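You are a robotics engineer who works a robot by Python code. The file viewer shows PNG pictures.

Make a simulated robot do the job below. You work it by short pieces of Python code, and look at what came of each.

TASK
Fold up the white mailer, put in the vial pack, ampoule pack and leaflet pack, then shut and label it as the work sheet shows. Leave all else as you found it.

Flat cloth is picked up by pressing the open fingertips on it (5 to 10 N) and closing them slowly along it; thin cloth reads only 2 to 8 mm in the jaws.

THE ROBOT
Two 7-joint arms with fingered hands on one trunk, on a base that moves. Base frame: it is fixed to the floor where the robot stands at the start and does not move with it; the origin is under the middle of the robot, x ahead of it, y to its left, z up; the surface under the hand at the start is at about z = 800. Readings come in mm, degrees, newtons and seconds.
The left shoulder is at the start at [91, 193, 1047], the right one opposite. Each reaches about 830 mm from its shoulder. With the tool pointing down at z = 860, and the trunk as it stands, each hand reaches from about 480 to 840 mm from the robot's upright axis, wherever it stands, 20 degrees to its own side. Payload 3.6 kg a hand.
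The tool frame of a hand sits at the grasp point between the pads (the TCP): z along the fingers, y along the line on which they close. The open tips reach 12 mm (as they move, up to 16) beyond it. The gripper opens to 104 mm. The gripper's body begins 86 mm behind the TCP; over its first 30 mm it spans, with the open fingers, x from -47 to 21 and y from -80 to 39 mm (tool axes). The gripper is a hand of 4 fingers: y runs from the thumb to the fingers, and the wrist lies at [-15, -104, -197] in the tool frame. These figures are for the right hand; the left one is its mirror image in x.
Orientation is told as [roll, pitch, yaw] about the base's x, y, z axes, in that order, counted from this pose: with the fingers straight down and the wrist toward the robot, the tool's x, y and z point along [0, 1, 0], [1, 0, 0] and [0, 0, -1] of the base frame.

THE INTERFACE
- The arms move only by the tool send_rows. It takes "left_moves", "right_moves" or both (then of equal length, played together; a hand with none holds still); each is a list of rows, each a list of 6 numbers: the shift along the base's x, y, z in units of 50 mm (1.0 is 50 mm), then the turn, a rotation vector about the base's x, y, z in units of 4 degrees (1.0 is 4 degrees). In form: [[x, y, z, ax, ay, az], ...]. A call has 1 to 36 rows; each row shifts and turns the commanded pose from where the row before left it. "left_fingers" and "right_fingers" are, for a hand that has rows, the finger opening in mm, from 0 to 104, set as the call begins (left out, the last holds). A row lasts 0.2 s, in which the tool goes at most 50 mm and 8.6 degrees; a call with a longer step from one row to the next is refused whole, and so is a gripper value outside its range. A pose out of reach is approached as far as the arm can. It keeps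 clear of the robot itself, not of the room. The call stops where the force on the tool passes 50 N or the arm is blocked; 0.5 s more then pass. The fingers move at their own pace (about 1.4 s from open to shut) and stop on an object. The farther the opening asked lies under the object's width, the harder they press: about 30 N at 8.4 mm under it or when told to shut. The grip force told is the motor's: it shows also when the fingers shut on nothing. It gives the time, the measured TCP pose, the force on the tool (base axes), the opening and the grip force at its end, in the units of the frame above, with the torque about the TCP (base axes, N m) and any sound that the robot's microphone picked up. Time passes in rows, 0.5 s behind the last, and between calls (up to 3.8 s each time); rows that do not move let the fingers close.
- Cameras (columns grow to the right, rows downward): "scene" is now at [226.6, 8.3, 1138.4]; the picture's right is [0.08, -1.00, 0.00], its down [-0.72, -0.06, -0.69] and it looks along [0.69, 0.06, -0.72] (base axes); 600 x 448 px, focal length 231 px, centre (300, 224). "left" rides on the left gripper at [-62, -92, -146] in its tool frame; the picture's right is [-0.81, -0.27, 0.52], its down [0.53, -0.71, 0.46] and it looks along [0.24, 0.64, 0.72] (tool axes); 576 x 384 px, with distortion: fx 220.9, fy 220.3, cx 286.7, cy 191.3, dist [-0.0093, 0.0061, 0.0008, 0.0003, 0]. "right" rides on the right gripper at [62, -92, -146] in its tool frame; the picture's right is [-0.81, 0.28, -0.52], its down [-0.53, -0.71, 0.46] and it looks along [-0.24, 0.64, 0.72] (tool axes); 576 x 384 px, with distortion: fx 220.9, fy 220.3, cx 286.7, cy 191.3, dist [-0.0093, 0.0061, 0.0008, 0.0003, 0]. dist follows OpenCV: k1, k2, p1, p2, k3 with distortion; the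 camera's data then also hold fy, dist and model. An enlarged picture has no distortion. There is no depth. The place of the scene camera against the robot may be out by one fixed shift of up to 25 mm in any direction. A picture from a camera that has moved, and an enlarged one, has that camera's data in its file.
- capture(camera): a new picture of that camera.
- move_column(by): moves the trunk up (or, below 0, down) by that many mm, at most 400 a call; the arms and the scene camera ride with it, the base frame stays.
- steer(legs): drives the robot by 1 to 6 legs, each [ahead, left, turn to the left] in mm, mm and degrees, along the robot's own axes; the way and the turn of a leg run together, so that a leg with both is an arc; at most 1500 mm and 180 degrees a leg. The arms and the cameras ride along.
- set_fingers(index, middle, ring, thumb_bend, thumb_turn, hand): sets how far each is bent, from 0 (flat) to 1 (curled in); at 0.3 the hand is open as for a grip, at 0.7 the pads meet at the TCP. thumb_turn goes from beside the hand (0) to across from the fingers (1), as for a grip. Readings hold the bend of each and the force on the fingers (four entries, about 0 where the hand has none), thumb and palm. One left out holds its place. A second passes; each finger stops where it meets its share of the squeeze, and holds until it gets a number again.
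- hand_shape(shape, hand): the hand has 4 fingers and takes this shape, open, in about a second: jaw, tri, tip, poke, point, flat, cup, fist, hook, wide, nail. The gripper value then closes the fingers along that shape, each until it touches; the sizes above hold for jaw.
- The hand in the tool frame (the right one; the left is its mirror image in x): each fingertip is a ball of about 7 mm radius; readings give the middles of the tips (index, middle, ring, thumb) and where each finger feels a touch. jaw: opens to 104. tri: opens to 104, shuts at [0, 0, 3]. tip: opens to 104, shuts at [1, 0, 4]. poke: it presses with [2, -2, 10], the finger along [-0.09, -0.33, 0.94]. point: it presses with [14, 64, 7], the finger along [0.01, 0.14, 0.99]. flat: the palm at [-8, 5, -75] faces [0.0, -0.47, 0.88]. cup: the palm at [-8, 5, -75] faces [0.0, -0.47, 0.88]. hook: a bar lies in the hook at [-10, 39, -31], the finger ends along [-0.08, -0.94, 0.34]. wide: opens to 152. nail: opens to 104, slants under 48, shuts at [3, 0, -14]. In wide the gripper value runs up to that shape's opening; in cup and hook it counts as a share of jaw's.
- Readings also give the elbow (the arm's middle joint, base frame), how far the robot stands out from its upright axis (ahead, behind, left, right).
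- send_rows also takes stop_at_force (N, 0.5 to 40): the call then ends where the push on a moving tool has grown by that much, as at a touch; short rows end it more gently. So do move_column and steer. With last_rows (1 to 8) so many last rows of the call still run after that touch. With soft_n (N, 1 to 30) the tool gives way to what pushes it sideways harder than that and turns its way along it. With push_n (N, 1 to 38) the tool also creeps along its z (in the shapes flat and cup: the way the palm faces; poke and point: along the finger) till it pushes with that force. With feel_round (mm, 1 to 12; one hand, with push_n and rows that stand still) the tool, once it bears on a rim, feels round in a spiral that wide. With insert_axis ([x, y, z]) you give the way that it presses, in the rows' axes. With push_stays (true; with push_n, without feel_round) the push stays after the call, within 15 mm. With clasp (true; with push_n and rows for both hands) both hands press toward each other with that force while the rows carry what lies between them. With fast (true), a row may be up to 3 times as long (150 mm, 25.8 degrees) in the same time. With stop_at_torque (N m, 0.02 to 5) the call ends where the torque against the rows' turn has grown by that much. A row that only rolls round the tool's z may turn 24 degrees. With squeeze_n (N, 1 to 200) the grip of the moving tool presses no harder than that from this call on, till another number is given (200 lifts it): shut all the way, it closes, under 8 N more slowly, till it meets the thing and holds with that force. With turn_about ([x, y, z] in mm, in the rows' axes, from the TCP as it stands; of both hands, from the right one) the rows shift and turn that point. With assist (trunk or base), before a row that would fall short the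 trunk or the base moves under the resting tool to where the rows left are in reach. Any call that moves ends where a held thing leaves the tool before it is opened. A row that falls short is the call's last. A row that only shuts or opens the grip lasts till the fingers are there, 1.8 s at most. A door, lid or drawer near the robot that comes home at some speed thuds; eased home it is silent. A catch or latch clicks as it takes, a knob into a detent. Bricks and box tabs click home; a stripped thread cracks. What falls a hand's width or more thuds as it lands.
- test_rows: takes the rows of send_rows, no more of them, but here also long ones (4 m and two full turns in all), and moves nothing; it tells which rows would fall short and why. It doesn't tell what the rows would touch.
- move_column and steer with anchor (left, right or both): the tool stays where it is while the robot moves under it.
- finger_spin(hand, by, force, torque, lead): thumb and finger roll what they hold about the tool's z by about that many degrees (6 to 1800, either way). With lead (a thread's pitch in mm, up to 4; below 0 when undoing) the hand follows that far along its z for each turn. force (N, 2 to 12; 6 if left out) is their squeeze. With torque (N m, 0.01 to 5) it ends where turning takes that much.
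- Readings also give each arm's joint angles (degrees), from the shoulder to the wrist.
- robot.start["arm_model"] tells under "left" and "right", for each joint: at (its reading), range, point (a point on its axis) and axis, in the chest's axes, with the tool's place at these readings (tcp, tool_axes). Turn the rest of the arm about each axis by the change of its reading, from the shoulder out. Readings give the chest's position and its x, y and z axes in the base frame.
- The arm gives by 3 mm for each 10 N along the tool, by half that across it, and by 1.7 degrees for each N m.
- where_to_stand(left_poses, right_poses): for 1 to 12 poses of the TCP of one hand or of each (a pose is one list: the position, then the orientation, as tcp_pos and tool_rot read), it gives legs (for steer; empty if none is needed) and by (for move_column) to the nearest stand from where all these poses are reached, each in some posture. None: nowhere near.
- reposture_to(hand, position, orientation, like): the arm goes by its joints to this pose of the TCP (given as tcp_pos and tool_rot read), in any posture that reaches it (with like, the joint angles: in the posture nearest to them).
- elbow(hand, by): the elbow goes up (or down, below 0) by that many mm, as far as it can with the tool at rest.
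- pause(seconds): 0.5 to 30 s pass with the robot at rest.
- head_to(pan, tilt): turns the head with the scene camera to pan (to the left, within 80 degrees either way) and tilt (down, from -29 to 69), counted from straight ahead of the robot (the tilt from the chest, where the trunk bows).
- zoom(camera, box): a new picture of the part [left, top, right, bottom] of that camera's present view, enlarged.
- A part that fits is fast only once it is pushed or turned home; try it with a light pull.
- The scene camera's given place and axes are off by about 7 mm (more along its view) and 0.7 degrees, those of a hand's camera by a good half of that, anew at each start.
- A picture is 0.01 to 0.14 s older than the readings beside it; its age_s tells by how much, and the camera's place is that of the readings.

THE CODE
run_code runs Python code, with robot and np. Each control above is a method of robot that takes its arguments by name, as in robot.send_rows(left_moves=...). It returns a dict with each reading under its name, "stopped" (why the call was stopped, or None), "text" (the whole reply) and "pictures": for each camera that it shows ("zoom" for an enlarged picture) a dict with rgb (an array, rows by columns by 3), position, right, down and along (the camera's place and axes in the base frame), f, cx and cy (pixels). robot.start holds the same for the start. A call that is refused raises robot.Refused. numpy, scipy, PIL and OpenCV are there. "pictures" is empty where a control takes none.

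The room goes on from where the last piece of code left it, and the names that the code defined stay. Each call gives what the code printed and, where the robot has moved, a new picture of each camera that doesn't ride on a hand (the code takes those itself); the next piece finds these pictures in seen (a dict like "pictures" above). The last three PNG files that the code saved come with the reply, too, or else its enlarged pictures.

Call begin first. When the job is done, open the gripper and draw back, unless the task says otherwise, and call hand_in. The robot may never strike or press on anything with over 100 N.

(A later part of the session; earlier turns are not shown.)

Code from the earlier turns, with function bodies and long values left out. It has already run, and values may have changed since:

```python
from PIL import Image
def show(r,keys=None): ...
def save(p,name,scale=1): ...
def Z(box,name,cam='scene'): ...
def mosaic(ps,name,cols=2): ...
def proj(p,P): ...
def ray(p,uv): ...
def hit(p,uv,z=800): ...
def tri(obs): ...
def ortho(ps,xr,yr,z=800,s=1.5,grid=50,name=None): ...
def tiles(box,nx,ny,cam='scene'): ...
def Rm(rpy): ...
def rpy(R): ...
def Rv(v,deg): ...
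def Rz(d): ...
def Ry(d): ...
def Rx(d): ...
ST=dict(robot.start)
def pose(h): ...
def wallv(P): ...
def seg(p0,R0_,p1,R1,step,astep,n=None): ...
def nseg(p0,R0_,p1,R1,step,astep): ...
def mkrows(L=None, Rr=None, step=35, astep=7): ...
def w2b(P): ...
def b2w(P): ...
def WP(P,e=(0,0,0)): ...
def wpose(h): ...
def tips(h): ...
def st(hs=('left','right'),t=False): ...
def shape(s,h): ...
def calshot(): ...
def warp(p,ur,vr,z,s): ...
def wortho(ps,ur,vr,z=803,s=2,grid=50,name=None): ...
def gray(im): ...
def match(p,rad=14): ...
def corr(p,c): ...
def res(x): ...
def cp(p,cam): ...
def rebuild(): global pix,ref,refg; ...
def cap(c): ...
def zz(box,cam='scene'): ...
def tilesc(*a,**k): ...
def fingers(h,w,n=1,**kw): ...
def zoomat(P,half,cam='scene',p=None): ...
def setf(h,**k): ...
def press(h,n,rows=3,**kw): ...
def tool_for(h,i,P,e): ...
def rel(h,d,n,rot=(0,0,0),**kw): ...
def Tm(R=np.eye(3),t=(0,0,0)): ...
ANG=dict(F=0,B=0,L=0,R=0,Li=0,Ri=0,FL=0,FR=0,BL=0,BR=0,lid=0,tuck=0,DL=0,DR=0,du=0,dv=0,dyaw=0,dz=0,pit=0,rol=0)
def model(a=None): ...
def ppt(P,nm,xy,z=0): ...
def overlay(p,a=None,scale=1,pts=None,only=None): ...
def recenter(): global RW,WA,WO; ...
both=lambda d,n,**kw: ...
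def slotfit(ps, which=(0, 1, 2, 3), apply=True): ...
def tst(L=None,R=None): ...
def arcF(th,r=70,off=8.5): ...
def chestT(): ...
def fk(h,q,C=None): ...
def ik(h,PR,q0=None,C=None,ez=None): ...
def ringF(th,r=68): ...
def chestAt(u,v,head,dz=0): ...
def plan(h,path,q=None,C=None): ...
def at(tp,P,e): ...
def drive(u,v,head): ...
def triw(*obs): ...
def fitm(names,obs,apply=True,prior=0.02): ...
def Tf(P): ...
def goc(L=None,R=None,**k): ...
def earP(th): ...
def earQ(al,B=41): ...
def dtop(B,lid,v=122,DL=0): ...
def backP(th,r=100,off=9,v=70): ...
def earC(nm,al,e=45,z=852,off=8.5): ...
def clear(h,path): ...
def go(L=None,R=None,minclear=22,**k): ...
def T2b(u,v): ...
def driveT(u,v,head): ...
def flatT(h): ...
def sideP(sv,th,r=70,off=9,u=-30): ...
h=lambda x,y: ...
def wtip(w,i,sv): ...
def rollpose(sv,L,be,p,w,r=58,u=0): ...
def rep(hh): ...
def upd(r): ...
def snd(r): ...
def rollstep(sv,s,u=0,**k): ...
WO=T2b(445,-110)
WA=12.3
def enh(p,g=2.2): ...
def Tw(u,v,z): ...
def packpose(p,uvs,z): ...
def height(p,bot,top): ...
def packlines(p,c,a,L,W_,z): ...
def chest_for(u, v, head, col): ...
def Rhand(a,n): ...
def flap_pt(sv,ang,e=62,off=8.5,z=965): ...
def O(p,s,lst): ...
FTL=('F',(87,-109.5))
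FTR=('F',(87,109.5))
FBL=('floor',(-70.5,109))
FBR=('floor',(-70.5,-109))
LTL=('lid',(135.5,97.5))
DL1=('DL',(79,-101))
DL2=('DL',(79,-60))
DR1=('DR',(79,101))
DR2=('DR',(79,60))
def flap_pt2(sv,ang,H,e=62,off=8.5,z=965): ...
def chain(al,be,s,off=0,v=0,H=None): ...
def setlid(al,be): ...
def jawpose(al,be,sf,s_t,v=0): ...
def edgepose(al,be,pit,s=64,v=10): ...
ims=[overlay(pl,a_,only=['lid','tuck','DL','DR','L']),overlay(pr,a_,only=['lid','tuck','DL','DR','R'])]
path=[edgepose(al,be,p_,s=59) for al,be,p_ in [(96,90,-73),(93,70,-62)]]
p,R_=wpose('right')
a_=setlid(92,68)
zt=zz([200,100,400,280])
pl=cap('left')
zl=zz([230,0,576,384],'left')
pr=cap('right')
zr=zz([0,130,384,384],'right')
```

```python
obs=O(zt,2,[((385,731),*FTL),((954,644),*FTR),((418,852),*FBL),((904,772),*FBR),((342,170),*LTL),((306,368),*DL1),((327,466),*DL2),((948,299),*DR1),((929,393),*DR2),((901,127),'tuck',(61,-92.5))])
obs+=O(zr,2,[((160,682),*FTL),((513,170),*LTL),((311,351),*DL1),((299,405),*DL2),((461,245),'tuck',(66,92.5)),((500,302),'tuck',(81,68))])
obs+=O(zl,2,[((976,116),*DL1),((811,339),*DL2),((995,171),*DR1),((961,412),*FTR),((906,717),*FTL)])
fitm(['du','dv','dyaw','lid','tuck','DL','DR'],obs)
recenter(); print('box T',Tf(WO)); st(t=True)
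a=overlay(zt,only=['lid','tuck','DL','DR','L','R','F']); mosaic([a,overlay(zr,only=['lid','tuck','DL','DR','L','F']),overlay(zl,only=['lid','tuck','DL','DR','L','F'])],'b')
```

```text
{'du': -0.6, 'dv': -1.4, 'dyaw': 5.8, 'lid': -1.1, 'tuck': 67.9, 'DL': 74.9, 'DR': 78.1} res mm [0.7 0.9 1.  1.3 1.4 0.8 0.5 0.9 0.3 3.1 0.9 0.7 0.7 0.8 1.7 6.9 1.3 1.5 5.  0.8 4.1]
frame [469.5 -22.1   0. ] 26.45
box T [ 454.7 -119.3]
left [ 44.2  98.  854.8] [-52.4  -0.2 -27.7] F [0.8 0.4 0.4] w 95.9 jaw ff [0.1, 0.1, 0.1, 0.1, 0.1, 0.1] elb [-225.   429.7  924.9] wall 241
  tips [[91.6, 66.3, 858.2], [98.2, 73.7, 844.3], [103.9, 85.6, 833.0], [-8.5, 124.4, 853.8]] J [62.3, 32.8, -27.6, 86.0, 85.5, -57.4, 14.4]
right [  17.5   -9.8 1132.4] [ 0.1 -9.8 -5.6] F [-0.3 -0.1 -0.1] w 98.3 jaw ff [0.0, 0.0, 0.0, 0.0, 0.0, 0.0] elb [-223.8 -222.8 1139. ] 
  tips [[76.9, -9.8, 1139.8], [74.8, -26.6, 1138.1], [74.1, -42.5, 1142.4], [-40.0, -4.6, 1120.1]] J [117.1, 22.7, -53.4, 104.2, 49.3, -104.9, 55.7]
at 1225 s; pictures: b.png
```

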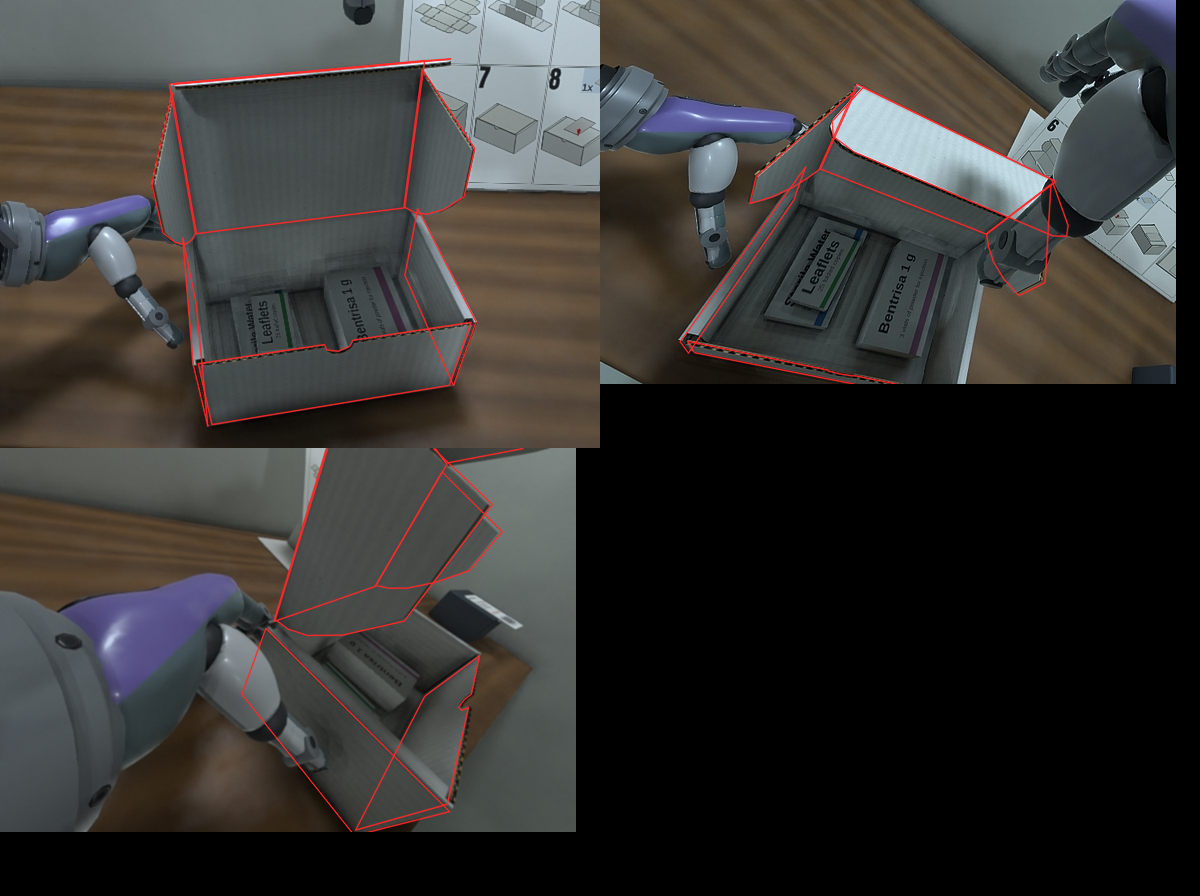

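```python
P=model(); HG=ppt(P,'lid',(0,0)); print(HG, 180-ANG['B']-ANG['lid'])
FM=np.array(ST['right_fingertips'][1]); print(FM)
def fpose(al,sf,off=8.5,pit=0,v=22): return at(FM,chain(al,68,-sf,off,v),(0,pit,0))
go(R=[fpose(94,-45,15),fpose(94,14,15)],step=10,astep=4,stop_at_force=3); st(['right'],True)
go(R=[fpose(al,14+(94-al)*0.25) for al in (94,88,82,76,70,65)],step=6,stop_at_force=6); st()
a_=setlid(65,68); a_.update(DL=88,DR=88)
zt=zz([200,100,400,280]); pl=cap('left'); pr=cap('right')
mosaic([overlay(zt,a_,only=['lid','tuck','DL','DR','F']),overlay(pl,a_,only=['lid','tuck','DL','DR','L']),overlay(pr,a_,only=['lid','tuck','DL','DR','R'])],'b'); save(zt,'a',2)
```

```text
[ 74.1   0.  889.9] 94.1375684186839
[-11.1  58.8   4.4]
STOPPED stopped in row 14 (right hand): the force on the tool changed by as much as was asked; the commanded pose now lies on the row's line, as far along as the tool got
STOPPED stopped in row 14 (right hand): the force on the tool changed by as much as was asked; the commanded pose now lies on the row's line, as far along as the tool got
right [  16.3   32.1 1041.2] [-0.3 -0.4 -0. ] F [ 0.4 -1.1  0.1] w 98.3 jaw ff [0.0, 0.4, 0.0, 0.1, 0.0, 0.0] elb [-216.5 -216.1 1122.2] 
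  tips [[75.9, 37.9, 1038.8], [75.1, 21.0, 1037.3], [76.7, 5.1, 1041.6], [-42.6, 31.7, 1038.5]] J [115.1, 21.3, -64.8, 101.7, 55.2, -96.5, 58.4]
STOPPED stopped in row 3 (right hand): the force on the tool changed by as much as was asked; the commanded pose now lies on the row's line, as far along as the tool got
STOPPED stopped in row 3 (right hand): the force on the tool changed by as much as was asked; the commanded pose now lies on the row's line, as far along as the tool got
left [ 43.1  99.1 856.2] [-52.4  -0.2 -27.7] F [ 0.1  0.5 -0.5] w 95.9 jaw ff [0.0, 0.0, 0.0, 0.0, 0.1, 0.1] elb [-223.   430.5  918.6] wall 242
right [  18.3   31.9 1038.8] [ 0.1 -0.5 -0.1] F [0.8 0.1 3.3] w 98.3 jaw ff [0.0, 3.3, 0.1, 0.0, 0.0, 0.0] elb [-218.8 -215.  1119.5]
at 1234 s; pictures: scene, b.png, a.png
```

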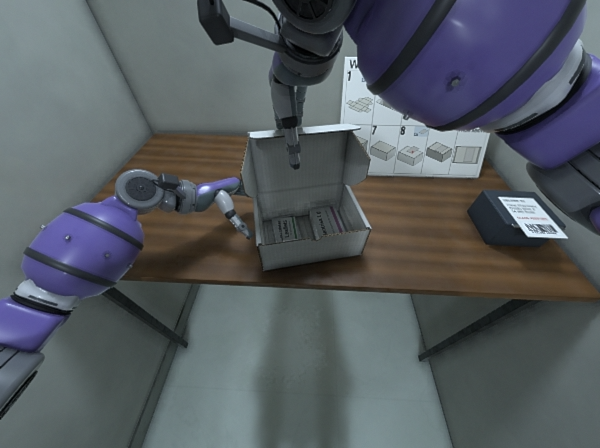

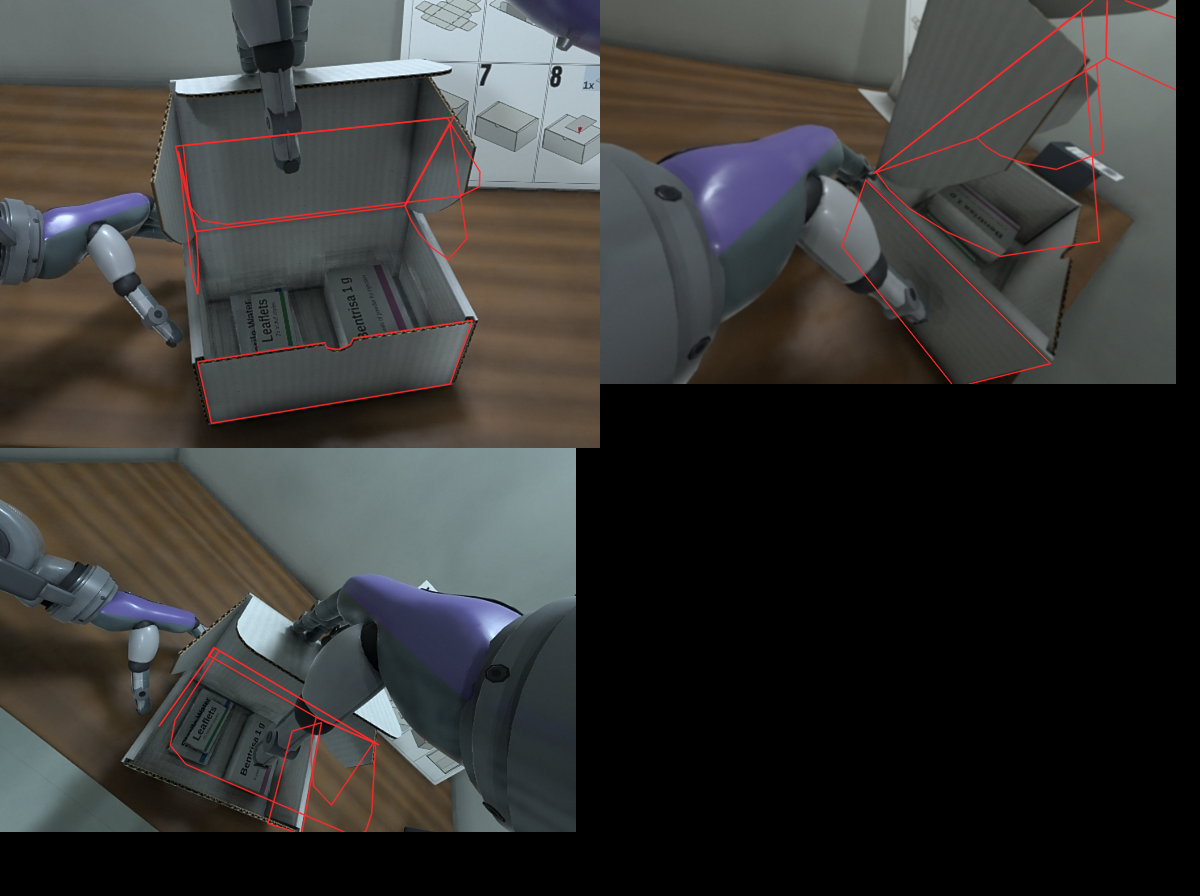

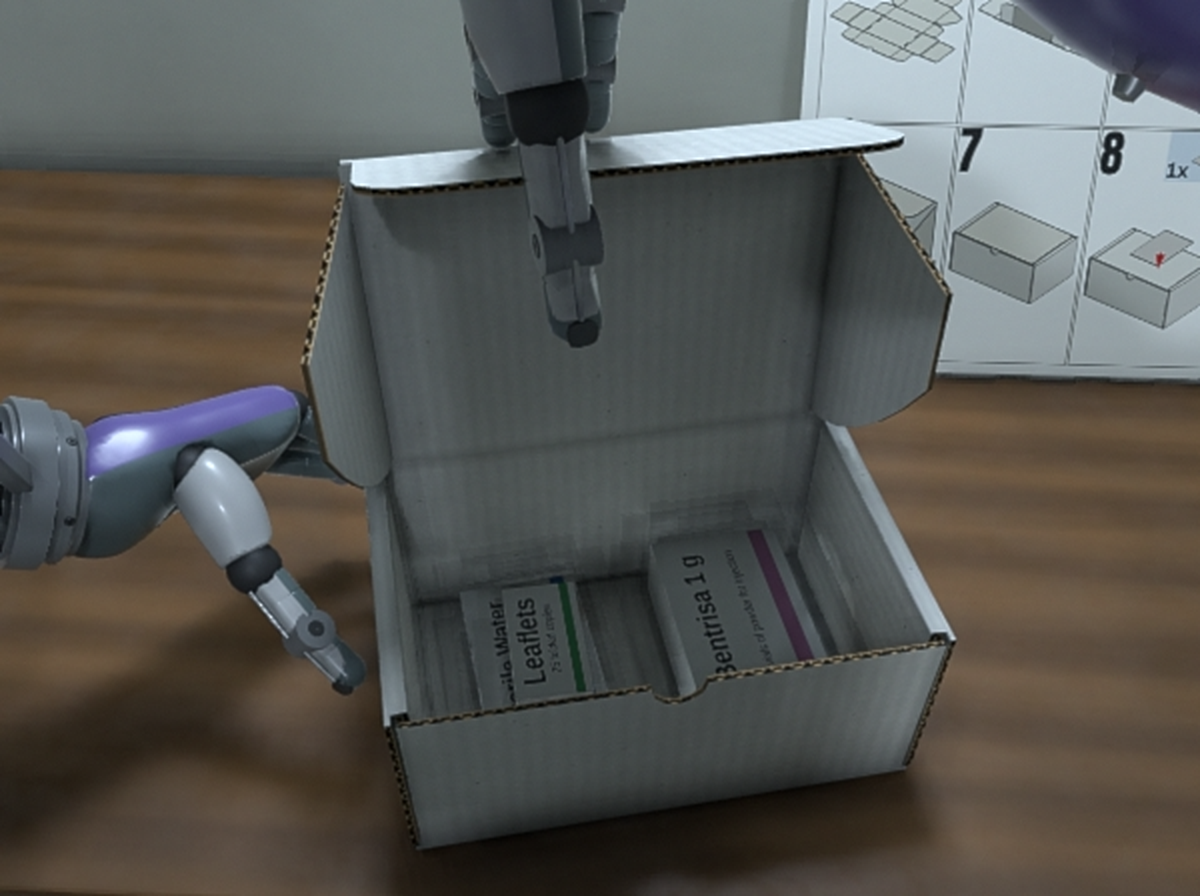

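```python
rel('right',(0,0,14),2)
q0=fpose(94,14,15)
goc(R=[(q0[0]+[0,0,45],q0[1]),q0],step=8,astep=4,stop_at_force=3); st(['right'],True)
if not ST['stopped']:
    go(R=[fpose(al,14+(94-al)*0.25) for al in (94,88,82,76,70,65)],step=6,stop_at_force=6); st()
a_=setlid(65,68); a_.update(DL=88,DR=88)
zt=zz([200,100,400,280]); pl=cap('left'); pr=cap('right')
mosaic([overlay(zt,a_,only=['lid','tuck','DL','DR','F']),overlay(pl,a_,only=['lid','tuck','DL','DR','L']),overlay(pr,a_,only=['lid','tuck','DL','DR','R'])],'b'); save(zt,'a',2)
```

```text
right [  40.4   31.1 1015.3] [ 0.2  0.  -0.1] F [1. 0. 0.] w 97.8 jaw ff [0.3, 0.1, 0.0, 0.0, 0.1, 0.0] elb [-214.5 -209.1 1106. ] 
  tips [[100.1, 36.7, 1012.5], [99.5, 20.2, 1012.5], [100.8, 3.9, 1015.0], [-18.3, 31.6, 1013.6]] J [112.3, 19.9, -65.5, 96.7, 52.1, -92.8, 55.4]
left [ 43.4  99.  856. ] [-52.4  -0.2 -27.7] F [ 0.4 -0.3  0.1] w 95.9 jaw ff [0.0, 0.1, 0.0, 0.0, 0.0, 0.0] elb [-222.5  428.6  923.7] wall 240
right [ -26.8   34.4 1001.7] [ 0.1 -0.2 -0.1] F [1.1 1.  2.5] w 95.3 jaw ff [2.6, 0.0, 0.0, 0.0, 1.0, 0.0] elb [-230.8 -233.4 1090.5]
at 1245 s; pictures: scene, b.png, a.png
```

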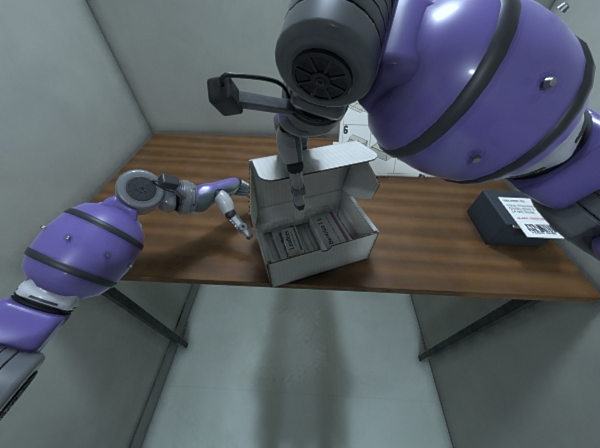

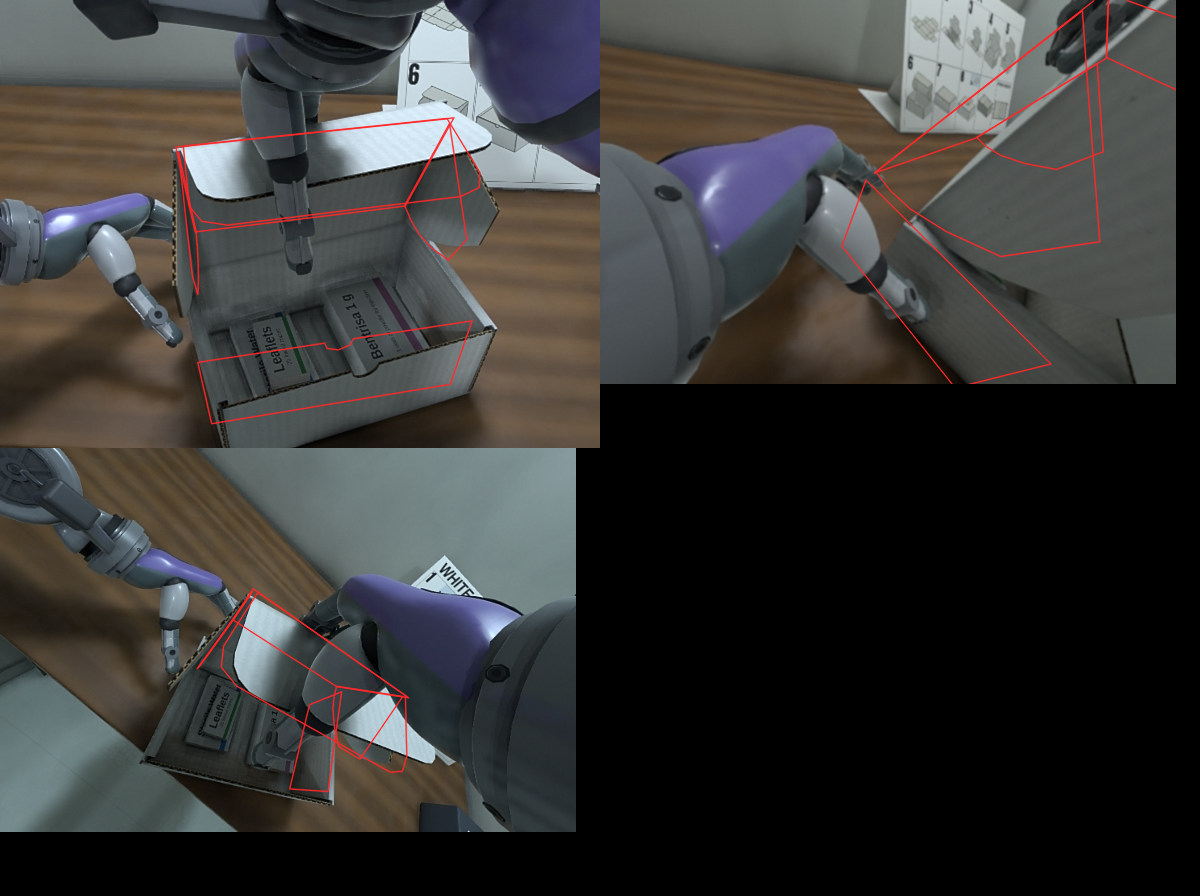

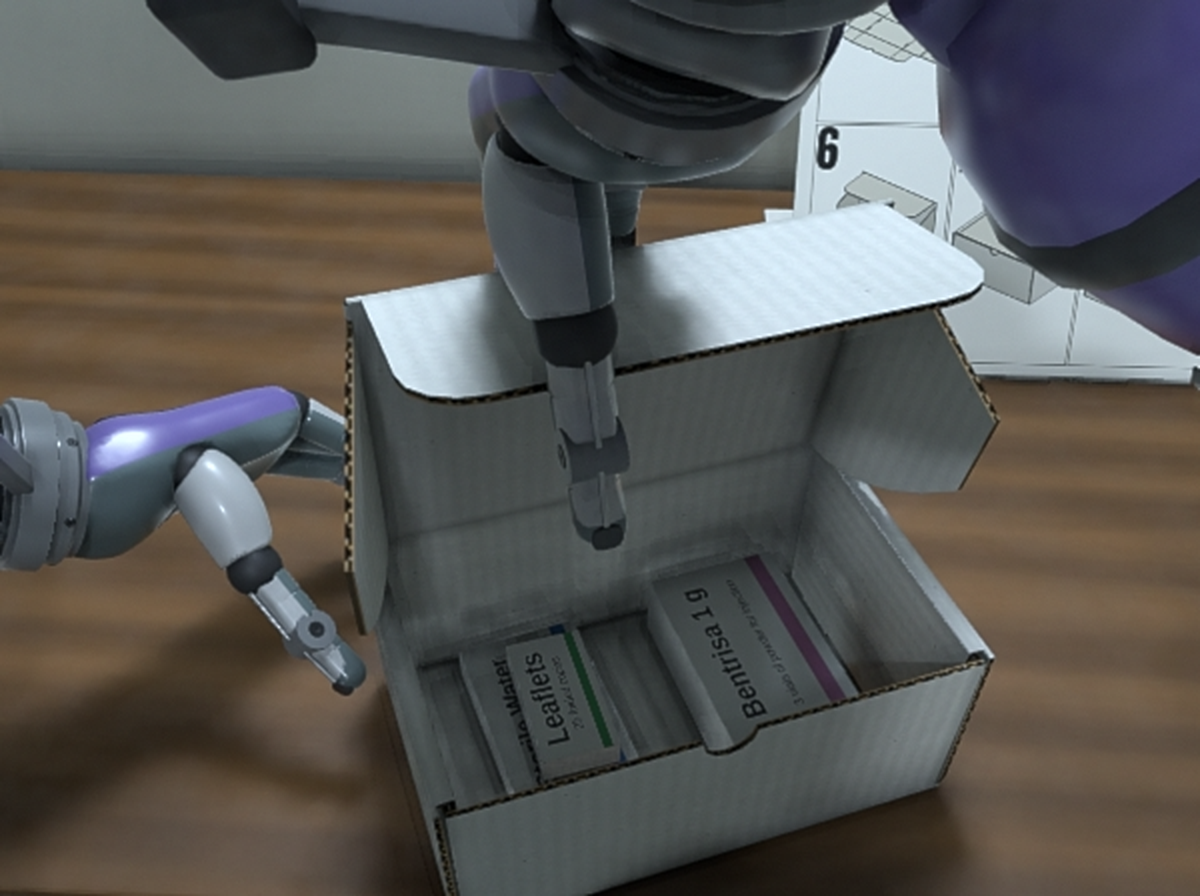

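```python
z1=zz([320,155,390,210]); pl=cap('left'); z2=zz([270,170,420,270],'left'); pr=cap('right'); z3=zz([110,150,290,330],'right'); z4=zz([235,170,305,240])
mosaic([z1,z2,z3,z4],'a')
zt=zz([200,130,420,300]); save(zt,'b',2)
```

```text
at 1248 s; pictures: a.png, b.png
```

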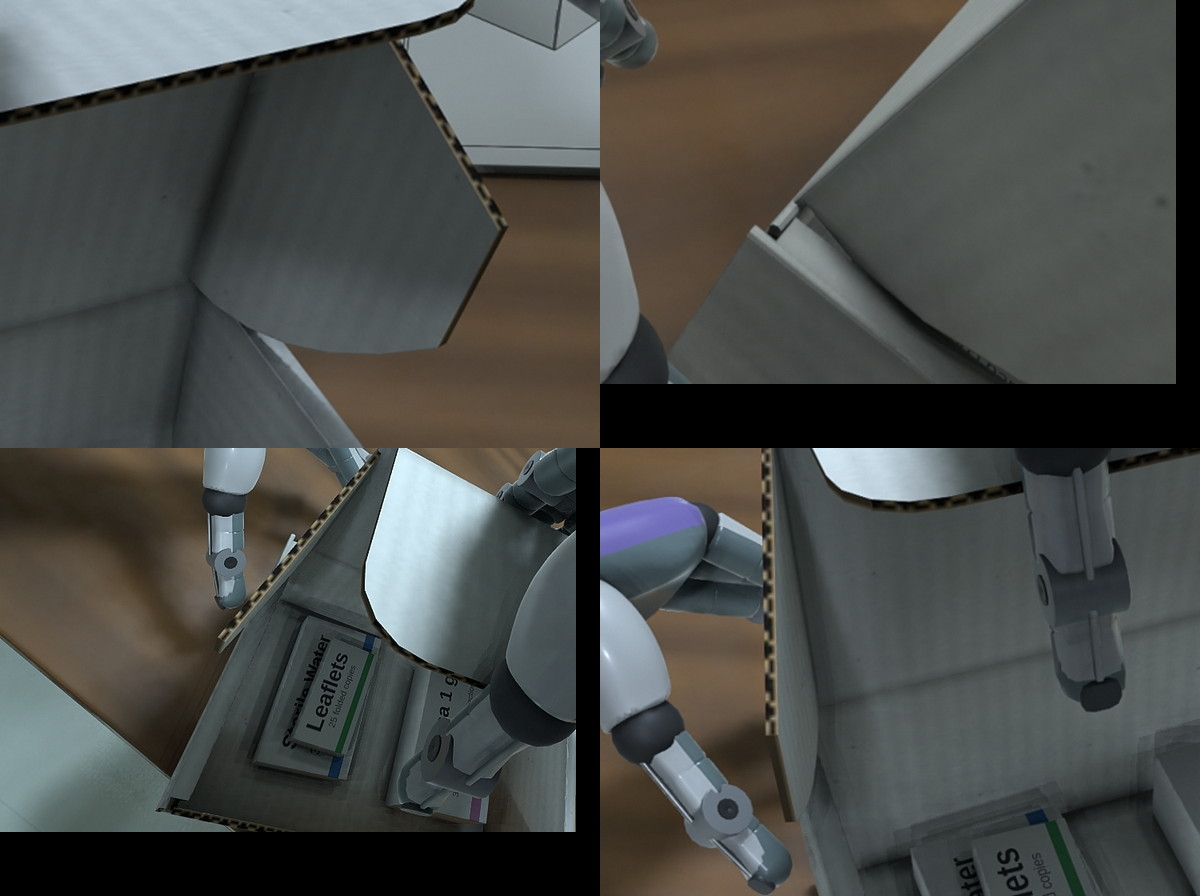

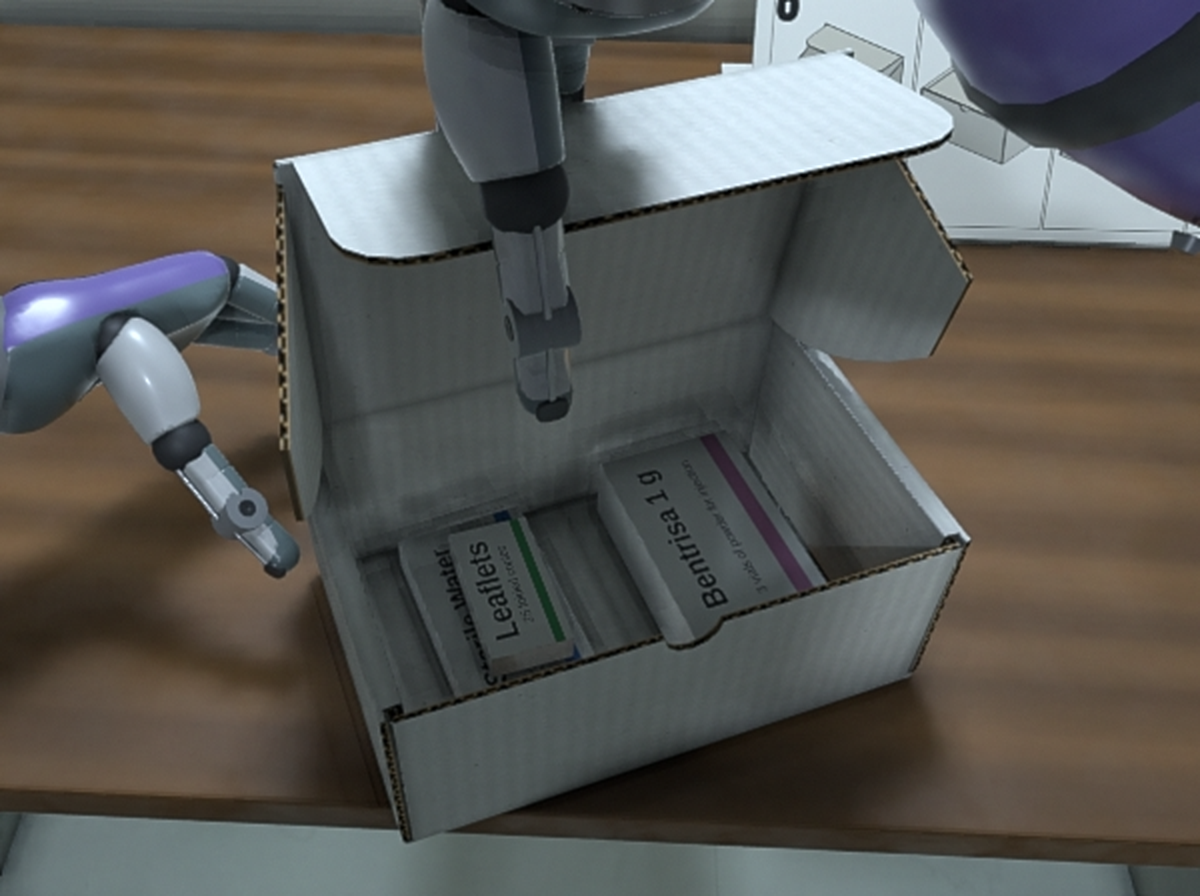

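```python
go(R=[((-12,34,1008),(0,0,0)),((5,34,1020),(0,0,0)),((5,30,1090),(0,-5,0))],step=6,stop_at_force=5); st(['right'])
go(R=[((-40,-40,1110),(0,-10,0)),((-80,-120,1080),(0,-15,10))],step=20)
rel('left',(0,45,25),4)
zt=zz([200,120,420,300]); save(zt,'b',2)
```

```text
right [   4.3   30.8 1088.1] [-0.5 -4.5  0.5] F [ 0.6  0.1 -0.1] w 96.2 jaw ff [0.0, 0.0, 0.1, 0.0, 0.1, 0.0] elb [-217.4 -217.2 1140.6]
at 1259 s; pictures: scene, b.png
```

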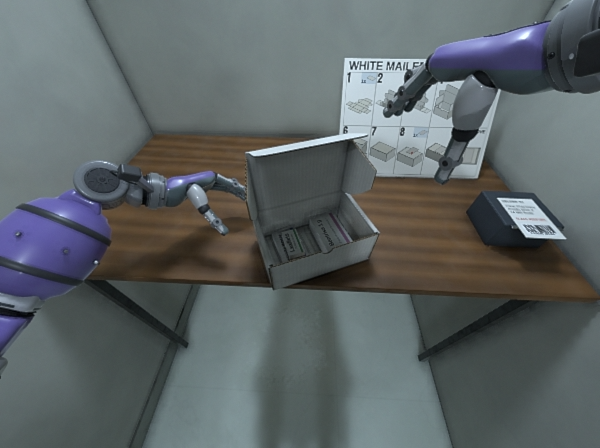

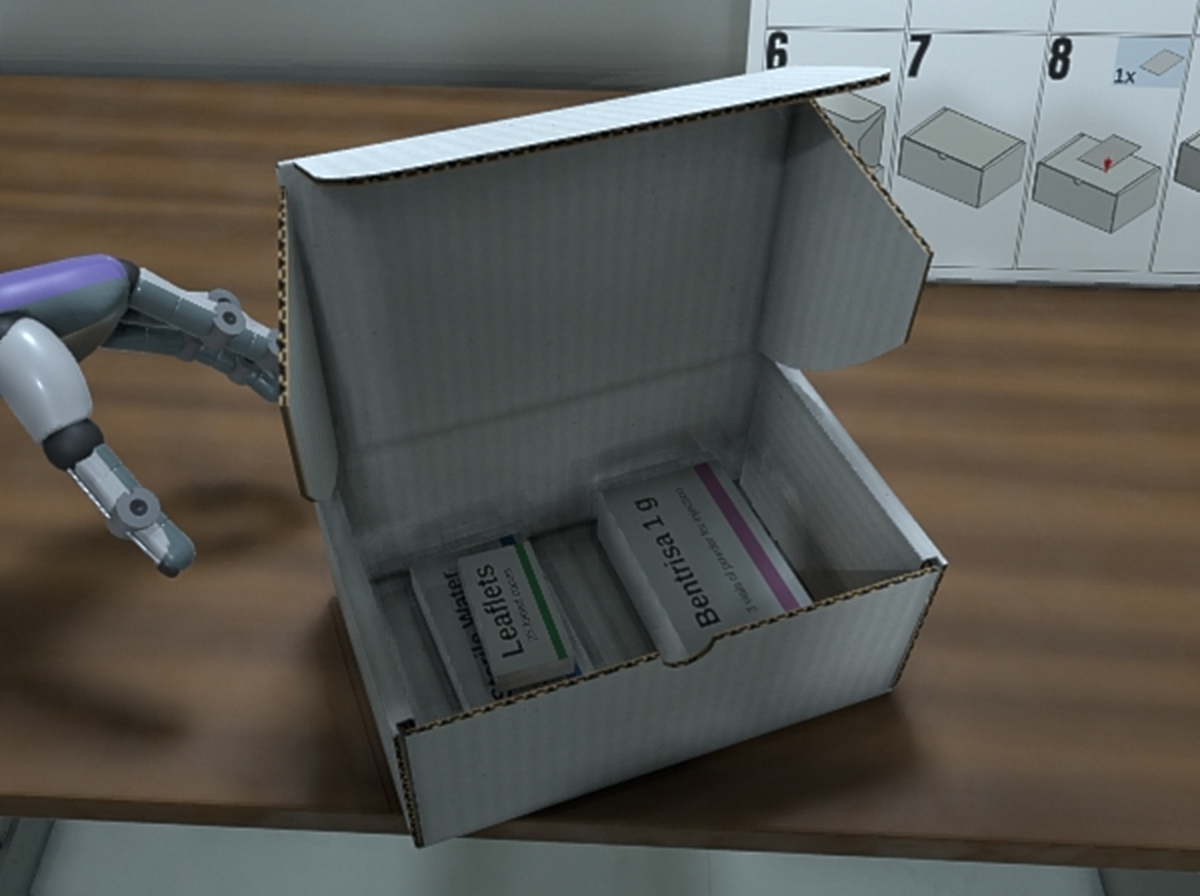

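```python
obs=O(zt,2,[((394,738),*FTL),((947,563),*FTR),((418,848),*FBL),((891,691),*FBR),((276,163),*LTL),((282,400),*DL1),((303,497),*DL2),((933,255),*DR1),((908,342),*DR2),((888,73),'tuck',(61,-92.5)),((345,181),'tuck',(81,68))])
fitm(['du','dv','dyaw','lid','tuck','DL','DR'],obs); recenter(); print('box T',Tf(WO),WA-12); st(t=True)
Pw=np.array([-69.5,35,872.])
plan('right',[(Pw+[0,0,60],(0,-5,0)),(Pw,(0,-5,0))])
plan('left',[(Pw+[0,20,60],(0,-5,0)),(Pw+[0,20,0],(0,-5,0))])
Image.fromarray(overlay(zt,scale=2,only=['lid','tuck','DL','DR','F'])).save('a.png')
```

```text
{'du': -31.0, 'dv': -2.9, 'dyaw': 9.2, 'lid': 5.4, 'tuck': 64.5, 'DL': 75.2, 'DR': 75.7} res mm [ 1.4  0.5  1.6  1.8  0.2  2.4  1.   0.7  1.2  0.7 19. ]
frame [443.  -38.6   0. ] 35.69
box T [ 425.3 -129.9] 23.688286049085576
left [ 97.5 131.6 880.8] [-52.4  -0.2 -37. ] F [1.  0.  0.6] w 95.9 jaw ff [0.0, 0.0, 0.0, 0.1, 0.1, 0.0] elb [-123.2  490.1  939.3] wall 269
  tips [[139.2, 92.7, 884.2], [146.9, 99.0, 870.3], [154.5, 109.8, 859.0], [49.7, 166.1, 879.8]] J [61.4, 38.3, -23.5, 88.4, 90.4, -61.2, 13.6]
right [ -68.  -106.3 1081.2] [  0.6 -15.4   0.6] F [0.2 0.2 0.4] w 96.2 jaw ff [0.0, 0.1, 0.0, 0.0, 0.0, 0.0] elb [-408.3 -296.6 1104.5] 
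  tips [[-9.9, -99.9, 1093.8], [-10.2, -116.4, 1094.1], [-9.4, -132.7, 1096.8], [-124.7, -106.9, 1063.3]] J [100.8, 61.8, -43.9, 131.6, 66.4, -78.9, 42.6]
r [ 92  37 -65 137  39 -94  63] err 0.0 elb [-301. -229. 1022.] wr [-191.   20. 1119.] wall -461
r [ 85  39 -71 134  29 -87  63] err 0.0 elb [-324. -229.  994.] wr [-191.   20. 1059.] wall -469
l [ 119   14  -93  124   54 -114  124] err 0.1 elb [ -24.  306. 1133.] wr [-191.   70. 1119.] wall 141
l [ 114   14 -101  122   46 -110  127] err 0.0 elb [ -27.  305. 1100.] wr [-191.   70. 1059.] wall 139
at 1259 s; pictures: a.png
```

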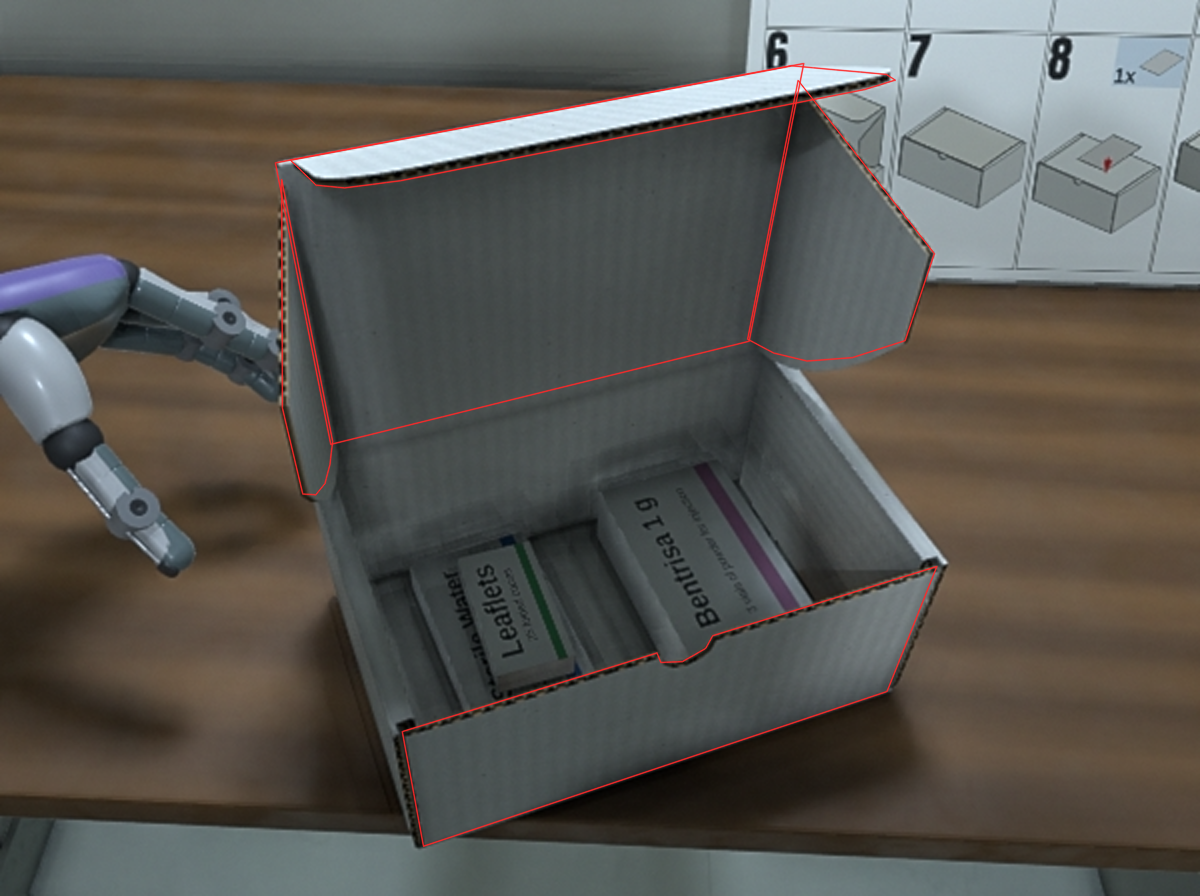

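```python
p,R_=wpose('left'); go(L=(Tw(470,170,930),R_),step=20); st(['left'])
Pw=np.array([-69.5,50,870.])
go(R=[((-100,-60,1010),(0,-10,0)),((-85,30,950),(0,-5,0)),(Pw+[0,0,45],(0,0,0))],step=22,right_fingers=36); st(['right'],True)
goc(R=(Pw,(0,0,0)),step=8,stop_at_force=3); st(['right'],True)
if not ST['stopped']:
    fingers('right',0,n=3,squeeze_n=18); st(['right'],True)
save(cap('right'),'a')
```

```text
left [160.6 258.1 928.9] [-52.5  -0.3 -37.1] F [-0.   0.6 -0.5] w 95.9 jaw ff [0.1, 0.0, 0.0, 0.0, 0.1, 0.0] elb [-101.7  513.8  985.1] wall 300
right [-68.9  48.  914.4] [-0.3  0.5 -0.2] F [0.  0.4 0.4] w 35.9 jaw ff [0.0, 0.0, 0.0, 0.0, 0.1, 0.1] elb [-281.5 -217.4 1024.7] 
  tips [[-43.7, 54.6, 910.4], [-44.1, 36.8, 910.7], [-43.7, 21.0, 914.1], [-94.7, 47.9, 912.5]] J [94.5, 33.1, -68.4, 132.5, 43.0, -95.7, 64.8]
right [-70.   49.5 870.8] [ 0.1 -0.2 -0.2] F [ 0.1 -0.3  0.1] w 35.9 jaw ff [0.0, 0.0, 0.0, 0.0, 0.1, 0.1] elb [-296.8 -216.5  999.7] 
  tips [[-44.8, 56.1, 867.2], [-45.2, 38.3, 867.4], [-44.8, 22.5, 870.6], [-95.8, 49.5, 868.6]] J [88.9, 34.4, -72.3, 131.5, 34.9, -90.7, 64.6]
right [-70.3  49.7 870.7] [ 0.1 -0.2 -0.2] F [-0.8  0.8  0. ] w 0.1 jaw ff [10.5, 4.5, 0.9, 0.1, 16.4, 0.0] elb [-296.8 -216.5  999.7] 
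  tips [[-67.5, 58.0, 866.7], [-66.1, 38.1, 868.1], [-65.5, 21.8, 871.7], [-79.7, 50.9, 867.5]] J [88.8, 34.4, -72.3, 131.6, 34.9, -90.7, 64.7]
at 1271 s; pictures: scene, a.png
```

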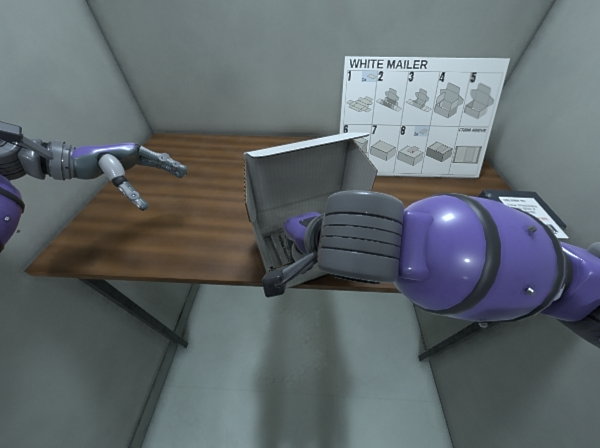

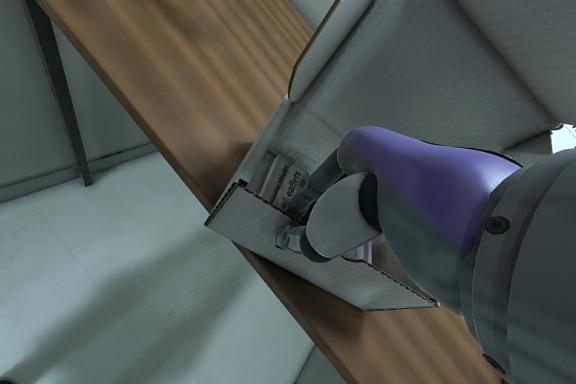

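```python
q=np.array([490,-120,0])+Rz(3)@[-70,50,0]; tg=Tw(q[0],q[1],870.5); print(tg)
go(R=(tg,(0,0,3-(WA-12))),step=6,astep=2,stop_at_force=8); st(['right'],True)
fingers('right',34,n=2); rel('right',(-3,0,60),6,stop_at_force=4)
go(R=[(Tw(390,-180,990),(0,-10,-5)),(Tw(420,-330,1000),(0,-10,15))],step=22); st(['right'])
zt=zz([200,90,420,270]); save(zt,'b',2)
```

```text
[ 15.4  54.5 870.5]
right [ 17.5  54.8 869.9] [  0.2  -0.1 -20.4] F [-1.  -1.2  0.6] w 0.1 jaw ff [10.5, 2.9, 2.4, 0.1, 16.2, 0.0] elb [-238.  -160.9 1003.4] 
  tips [[23.3, 57.9, 865.2], [17.5, 43.7, 866.4], [9.8, 29.0, 870.9], [10.1, 58.7, 866.8]] J [92.8, 19.7, -72.4, 110.2, 30.3, -97.9, 75.5]
right [ -85.9 -182.4 1000.9] [ -0.3 -10.2  14.9] F [ 0.8 -0.9  0. ] w 33.3 jaw ff [0.0, 0.0, 0.0, 0.0, 0.0, 0.0] elb [-485.1 -302.4 1099.5]
at 1285 s; pictures: scene, b.png
```

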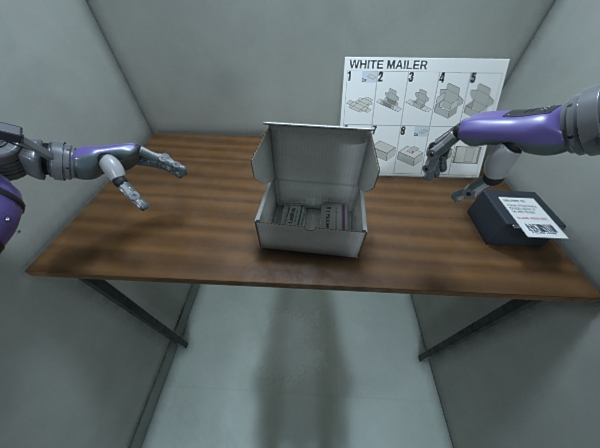

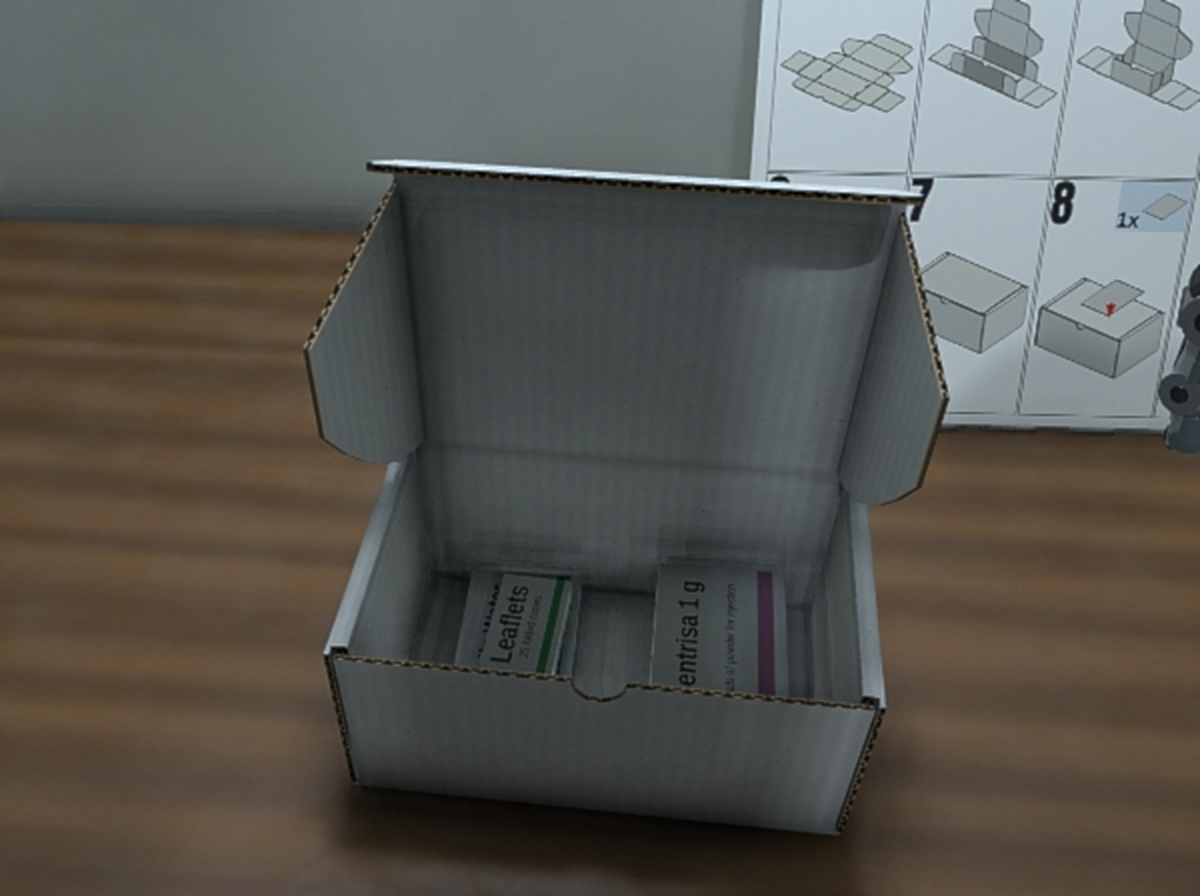

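```python
ANG.update(du=60,dv=-15,dyaw=-25)
obs=O(zt,2,[((323,654),*FTL),((886,709),*FTR),((355,784),*FBL),((839,834),*FBR),((306,349),*DL1),((321,436),*DL2),((948,399),*DR1),((921,487),*DR2),((921,196),'tuck',(61,-92.5)),((367,165),'tuck',(61,92.5)),((424,441),'lid',(0,97)),((838,473),'lid',(0,-97)),((397,178),'DL',(0,-129)),((903,214),'DR',(0,129))])
fitm(['du','dv','dyaw','B','lid','tuck','DL','DR'],obs); recenter(); print('box T',Tf(WO),WA-12); st(t=True)
P=model(); HG=ppt(P,'lid',(0,0)); print(HG,180-ANG['B']-ANG['lid'])
Image.fromarray(overlay(zt,scale=2,only=['lid','tuck','DL','DR','F'])).save('a.png')
def flapq(sv,al,fa,h,e,off=8.5):
    a=np.radians(al); dh=np.array([-np.cos(a),0,np.sin(a)]); nin=np.array([-np.sin(a),0,-np.cos(a)]); f=np.radians(fa); V=np.array([0,sv,0.])
    de=np.cos(f)*V+np.sin(f)*nin; no=np.sin(f)*V-np.cos(f)*nin
    return np.array([HG[0],sv*96.5,HG[2]])+h*dh+e*de+off*no
for al in (88,70,50,35,30): print(al,flapq(1,al,97,100,45),flapq(1,al,97,105,38))
```

```text
{'du': 51.7, 'dv': -21.8, 'dyaw': -27.4, 'B': 90.6, 'lid': 0.9, 'tuck': 64.8, 'DL': 74.6, 'DR': 77.4} res mm [0.6 0.7 0.8 1.1 0.6 0.9 0.4 0.4 1.2 1.3 0.4 0.4 0.4 2.5]
frame [497.7 -26.1   0. ] 8.3
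box T [ 481.4 -129. ] -3.696661501403476
left [-31.9 298.5 929. ] [-52.4  -0.2  -9.7] F [-0.5  0.2 -0.9] w 95.9 jaw ff [0.1, 0.0, 0.1, 0.0, 0.1, 0.1] elb [-381.7  407.1  984.8] wall 302
  tips [[23.1, 283.1, 932.4], [27.0, 292.2, 918.5], [28.8, 305.2, 907.2], [-90.1, 307.3, 928.0]] J [70.3, 45.7, -15.8, 70.4, 101.9, -77.7, 0.1]
right [ -48.3 -205.9 1000.9] [ -0.3 -10.2  42.3] F [ 1.1 -0.5  0. ] w 33.3 jaw ff [0.0, 0.0, 0.0, 0.0, 0.0, 0.0] elb [-347.5 -496.1 1099.5] 
  tips [[-34.6, -185.4, 1001.2], [-22.8, -198.3, 1000.7], [-12.5, -209.9, 1005.6], [-66.8, -222.1, 993.5]] J [86.2, 75.9, -43.4, 120.5, 84.5, -58.4, 6.6]
[ 68.6   0.  890. ] 88.50848974026937
88 [ 19.5  99.5 988.3] [ 26.2 100.3 993.6]
70 [ -8.5  99.5 968.3] [ -3.7 100.3 975.4]
50 [-30.7  99.5 937.2] [-28.6 100.3 945.5]
35 [-39.5  99.5 909.9] [-39.6 100.3 918.5]
30 [-40.8  99.5 900.4] [-41.7 100.3 908.9]
at 1285 s; pictures: a.png
```

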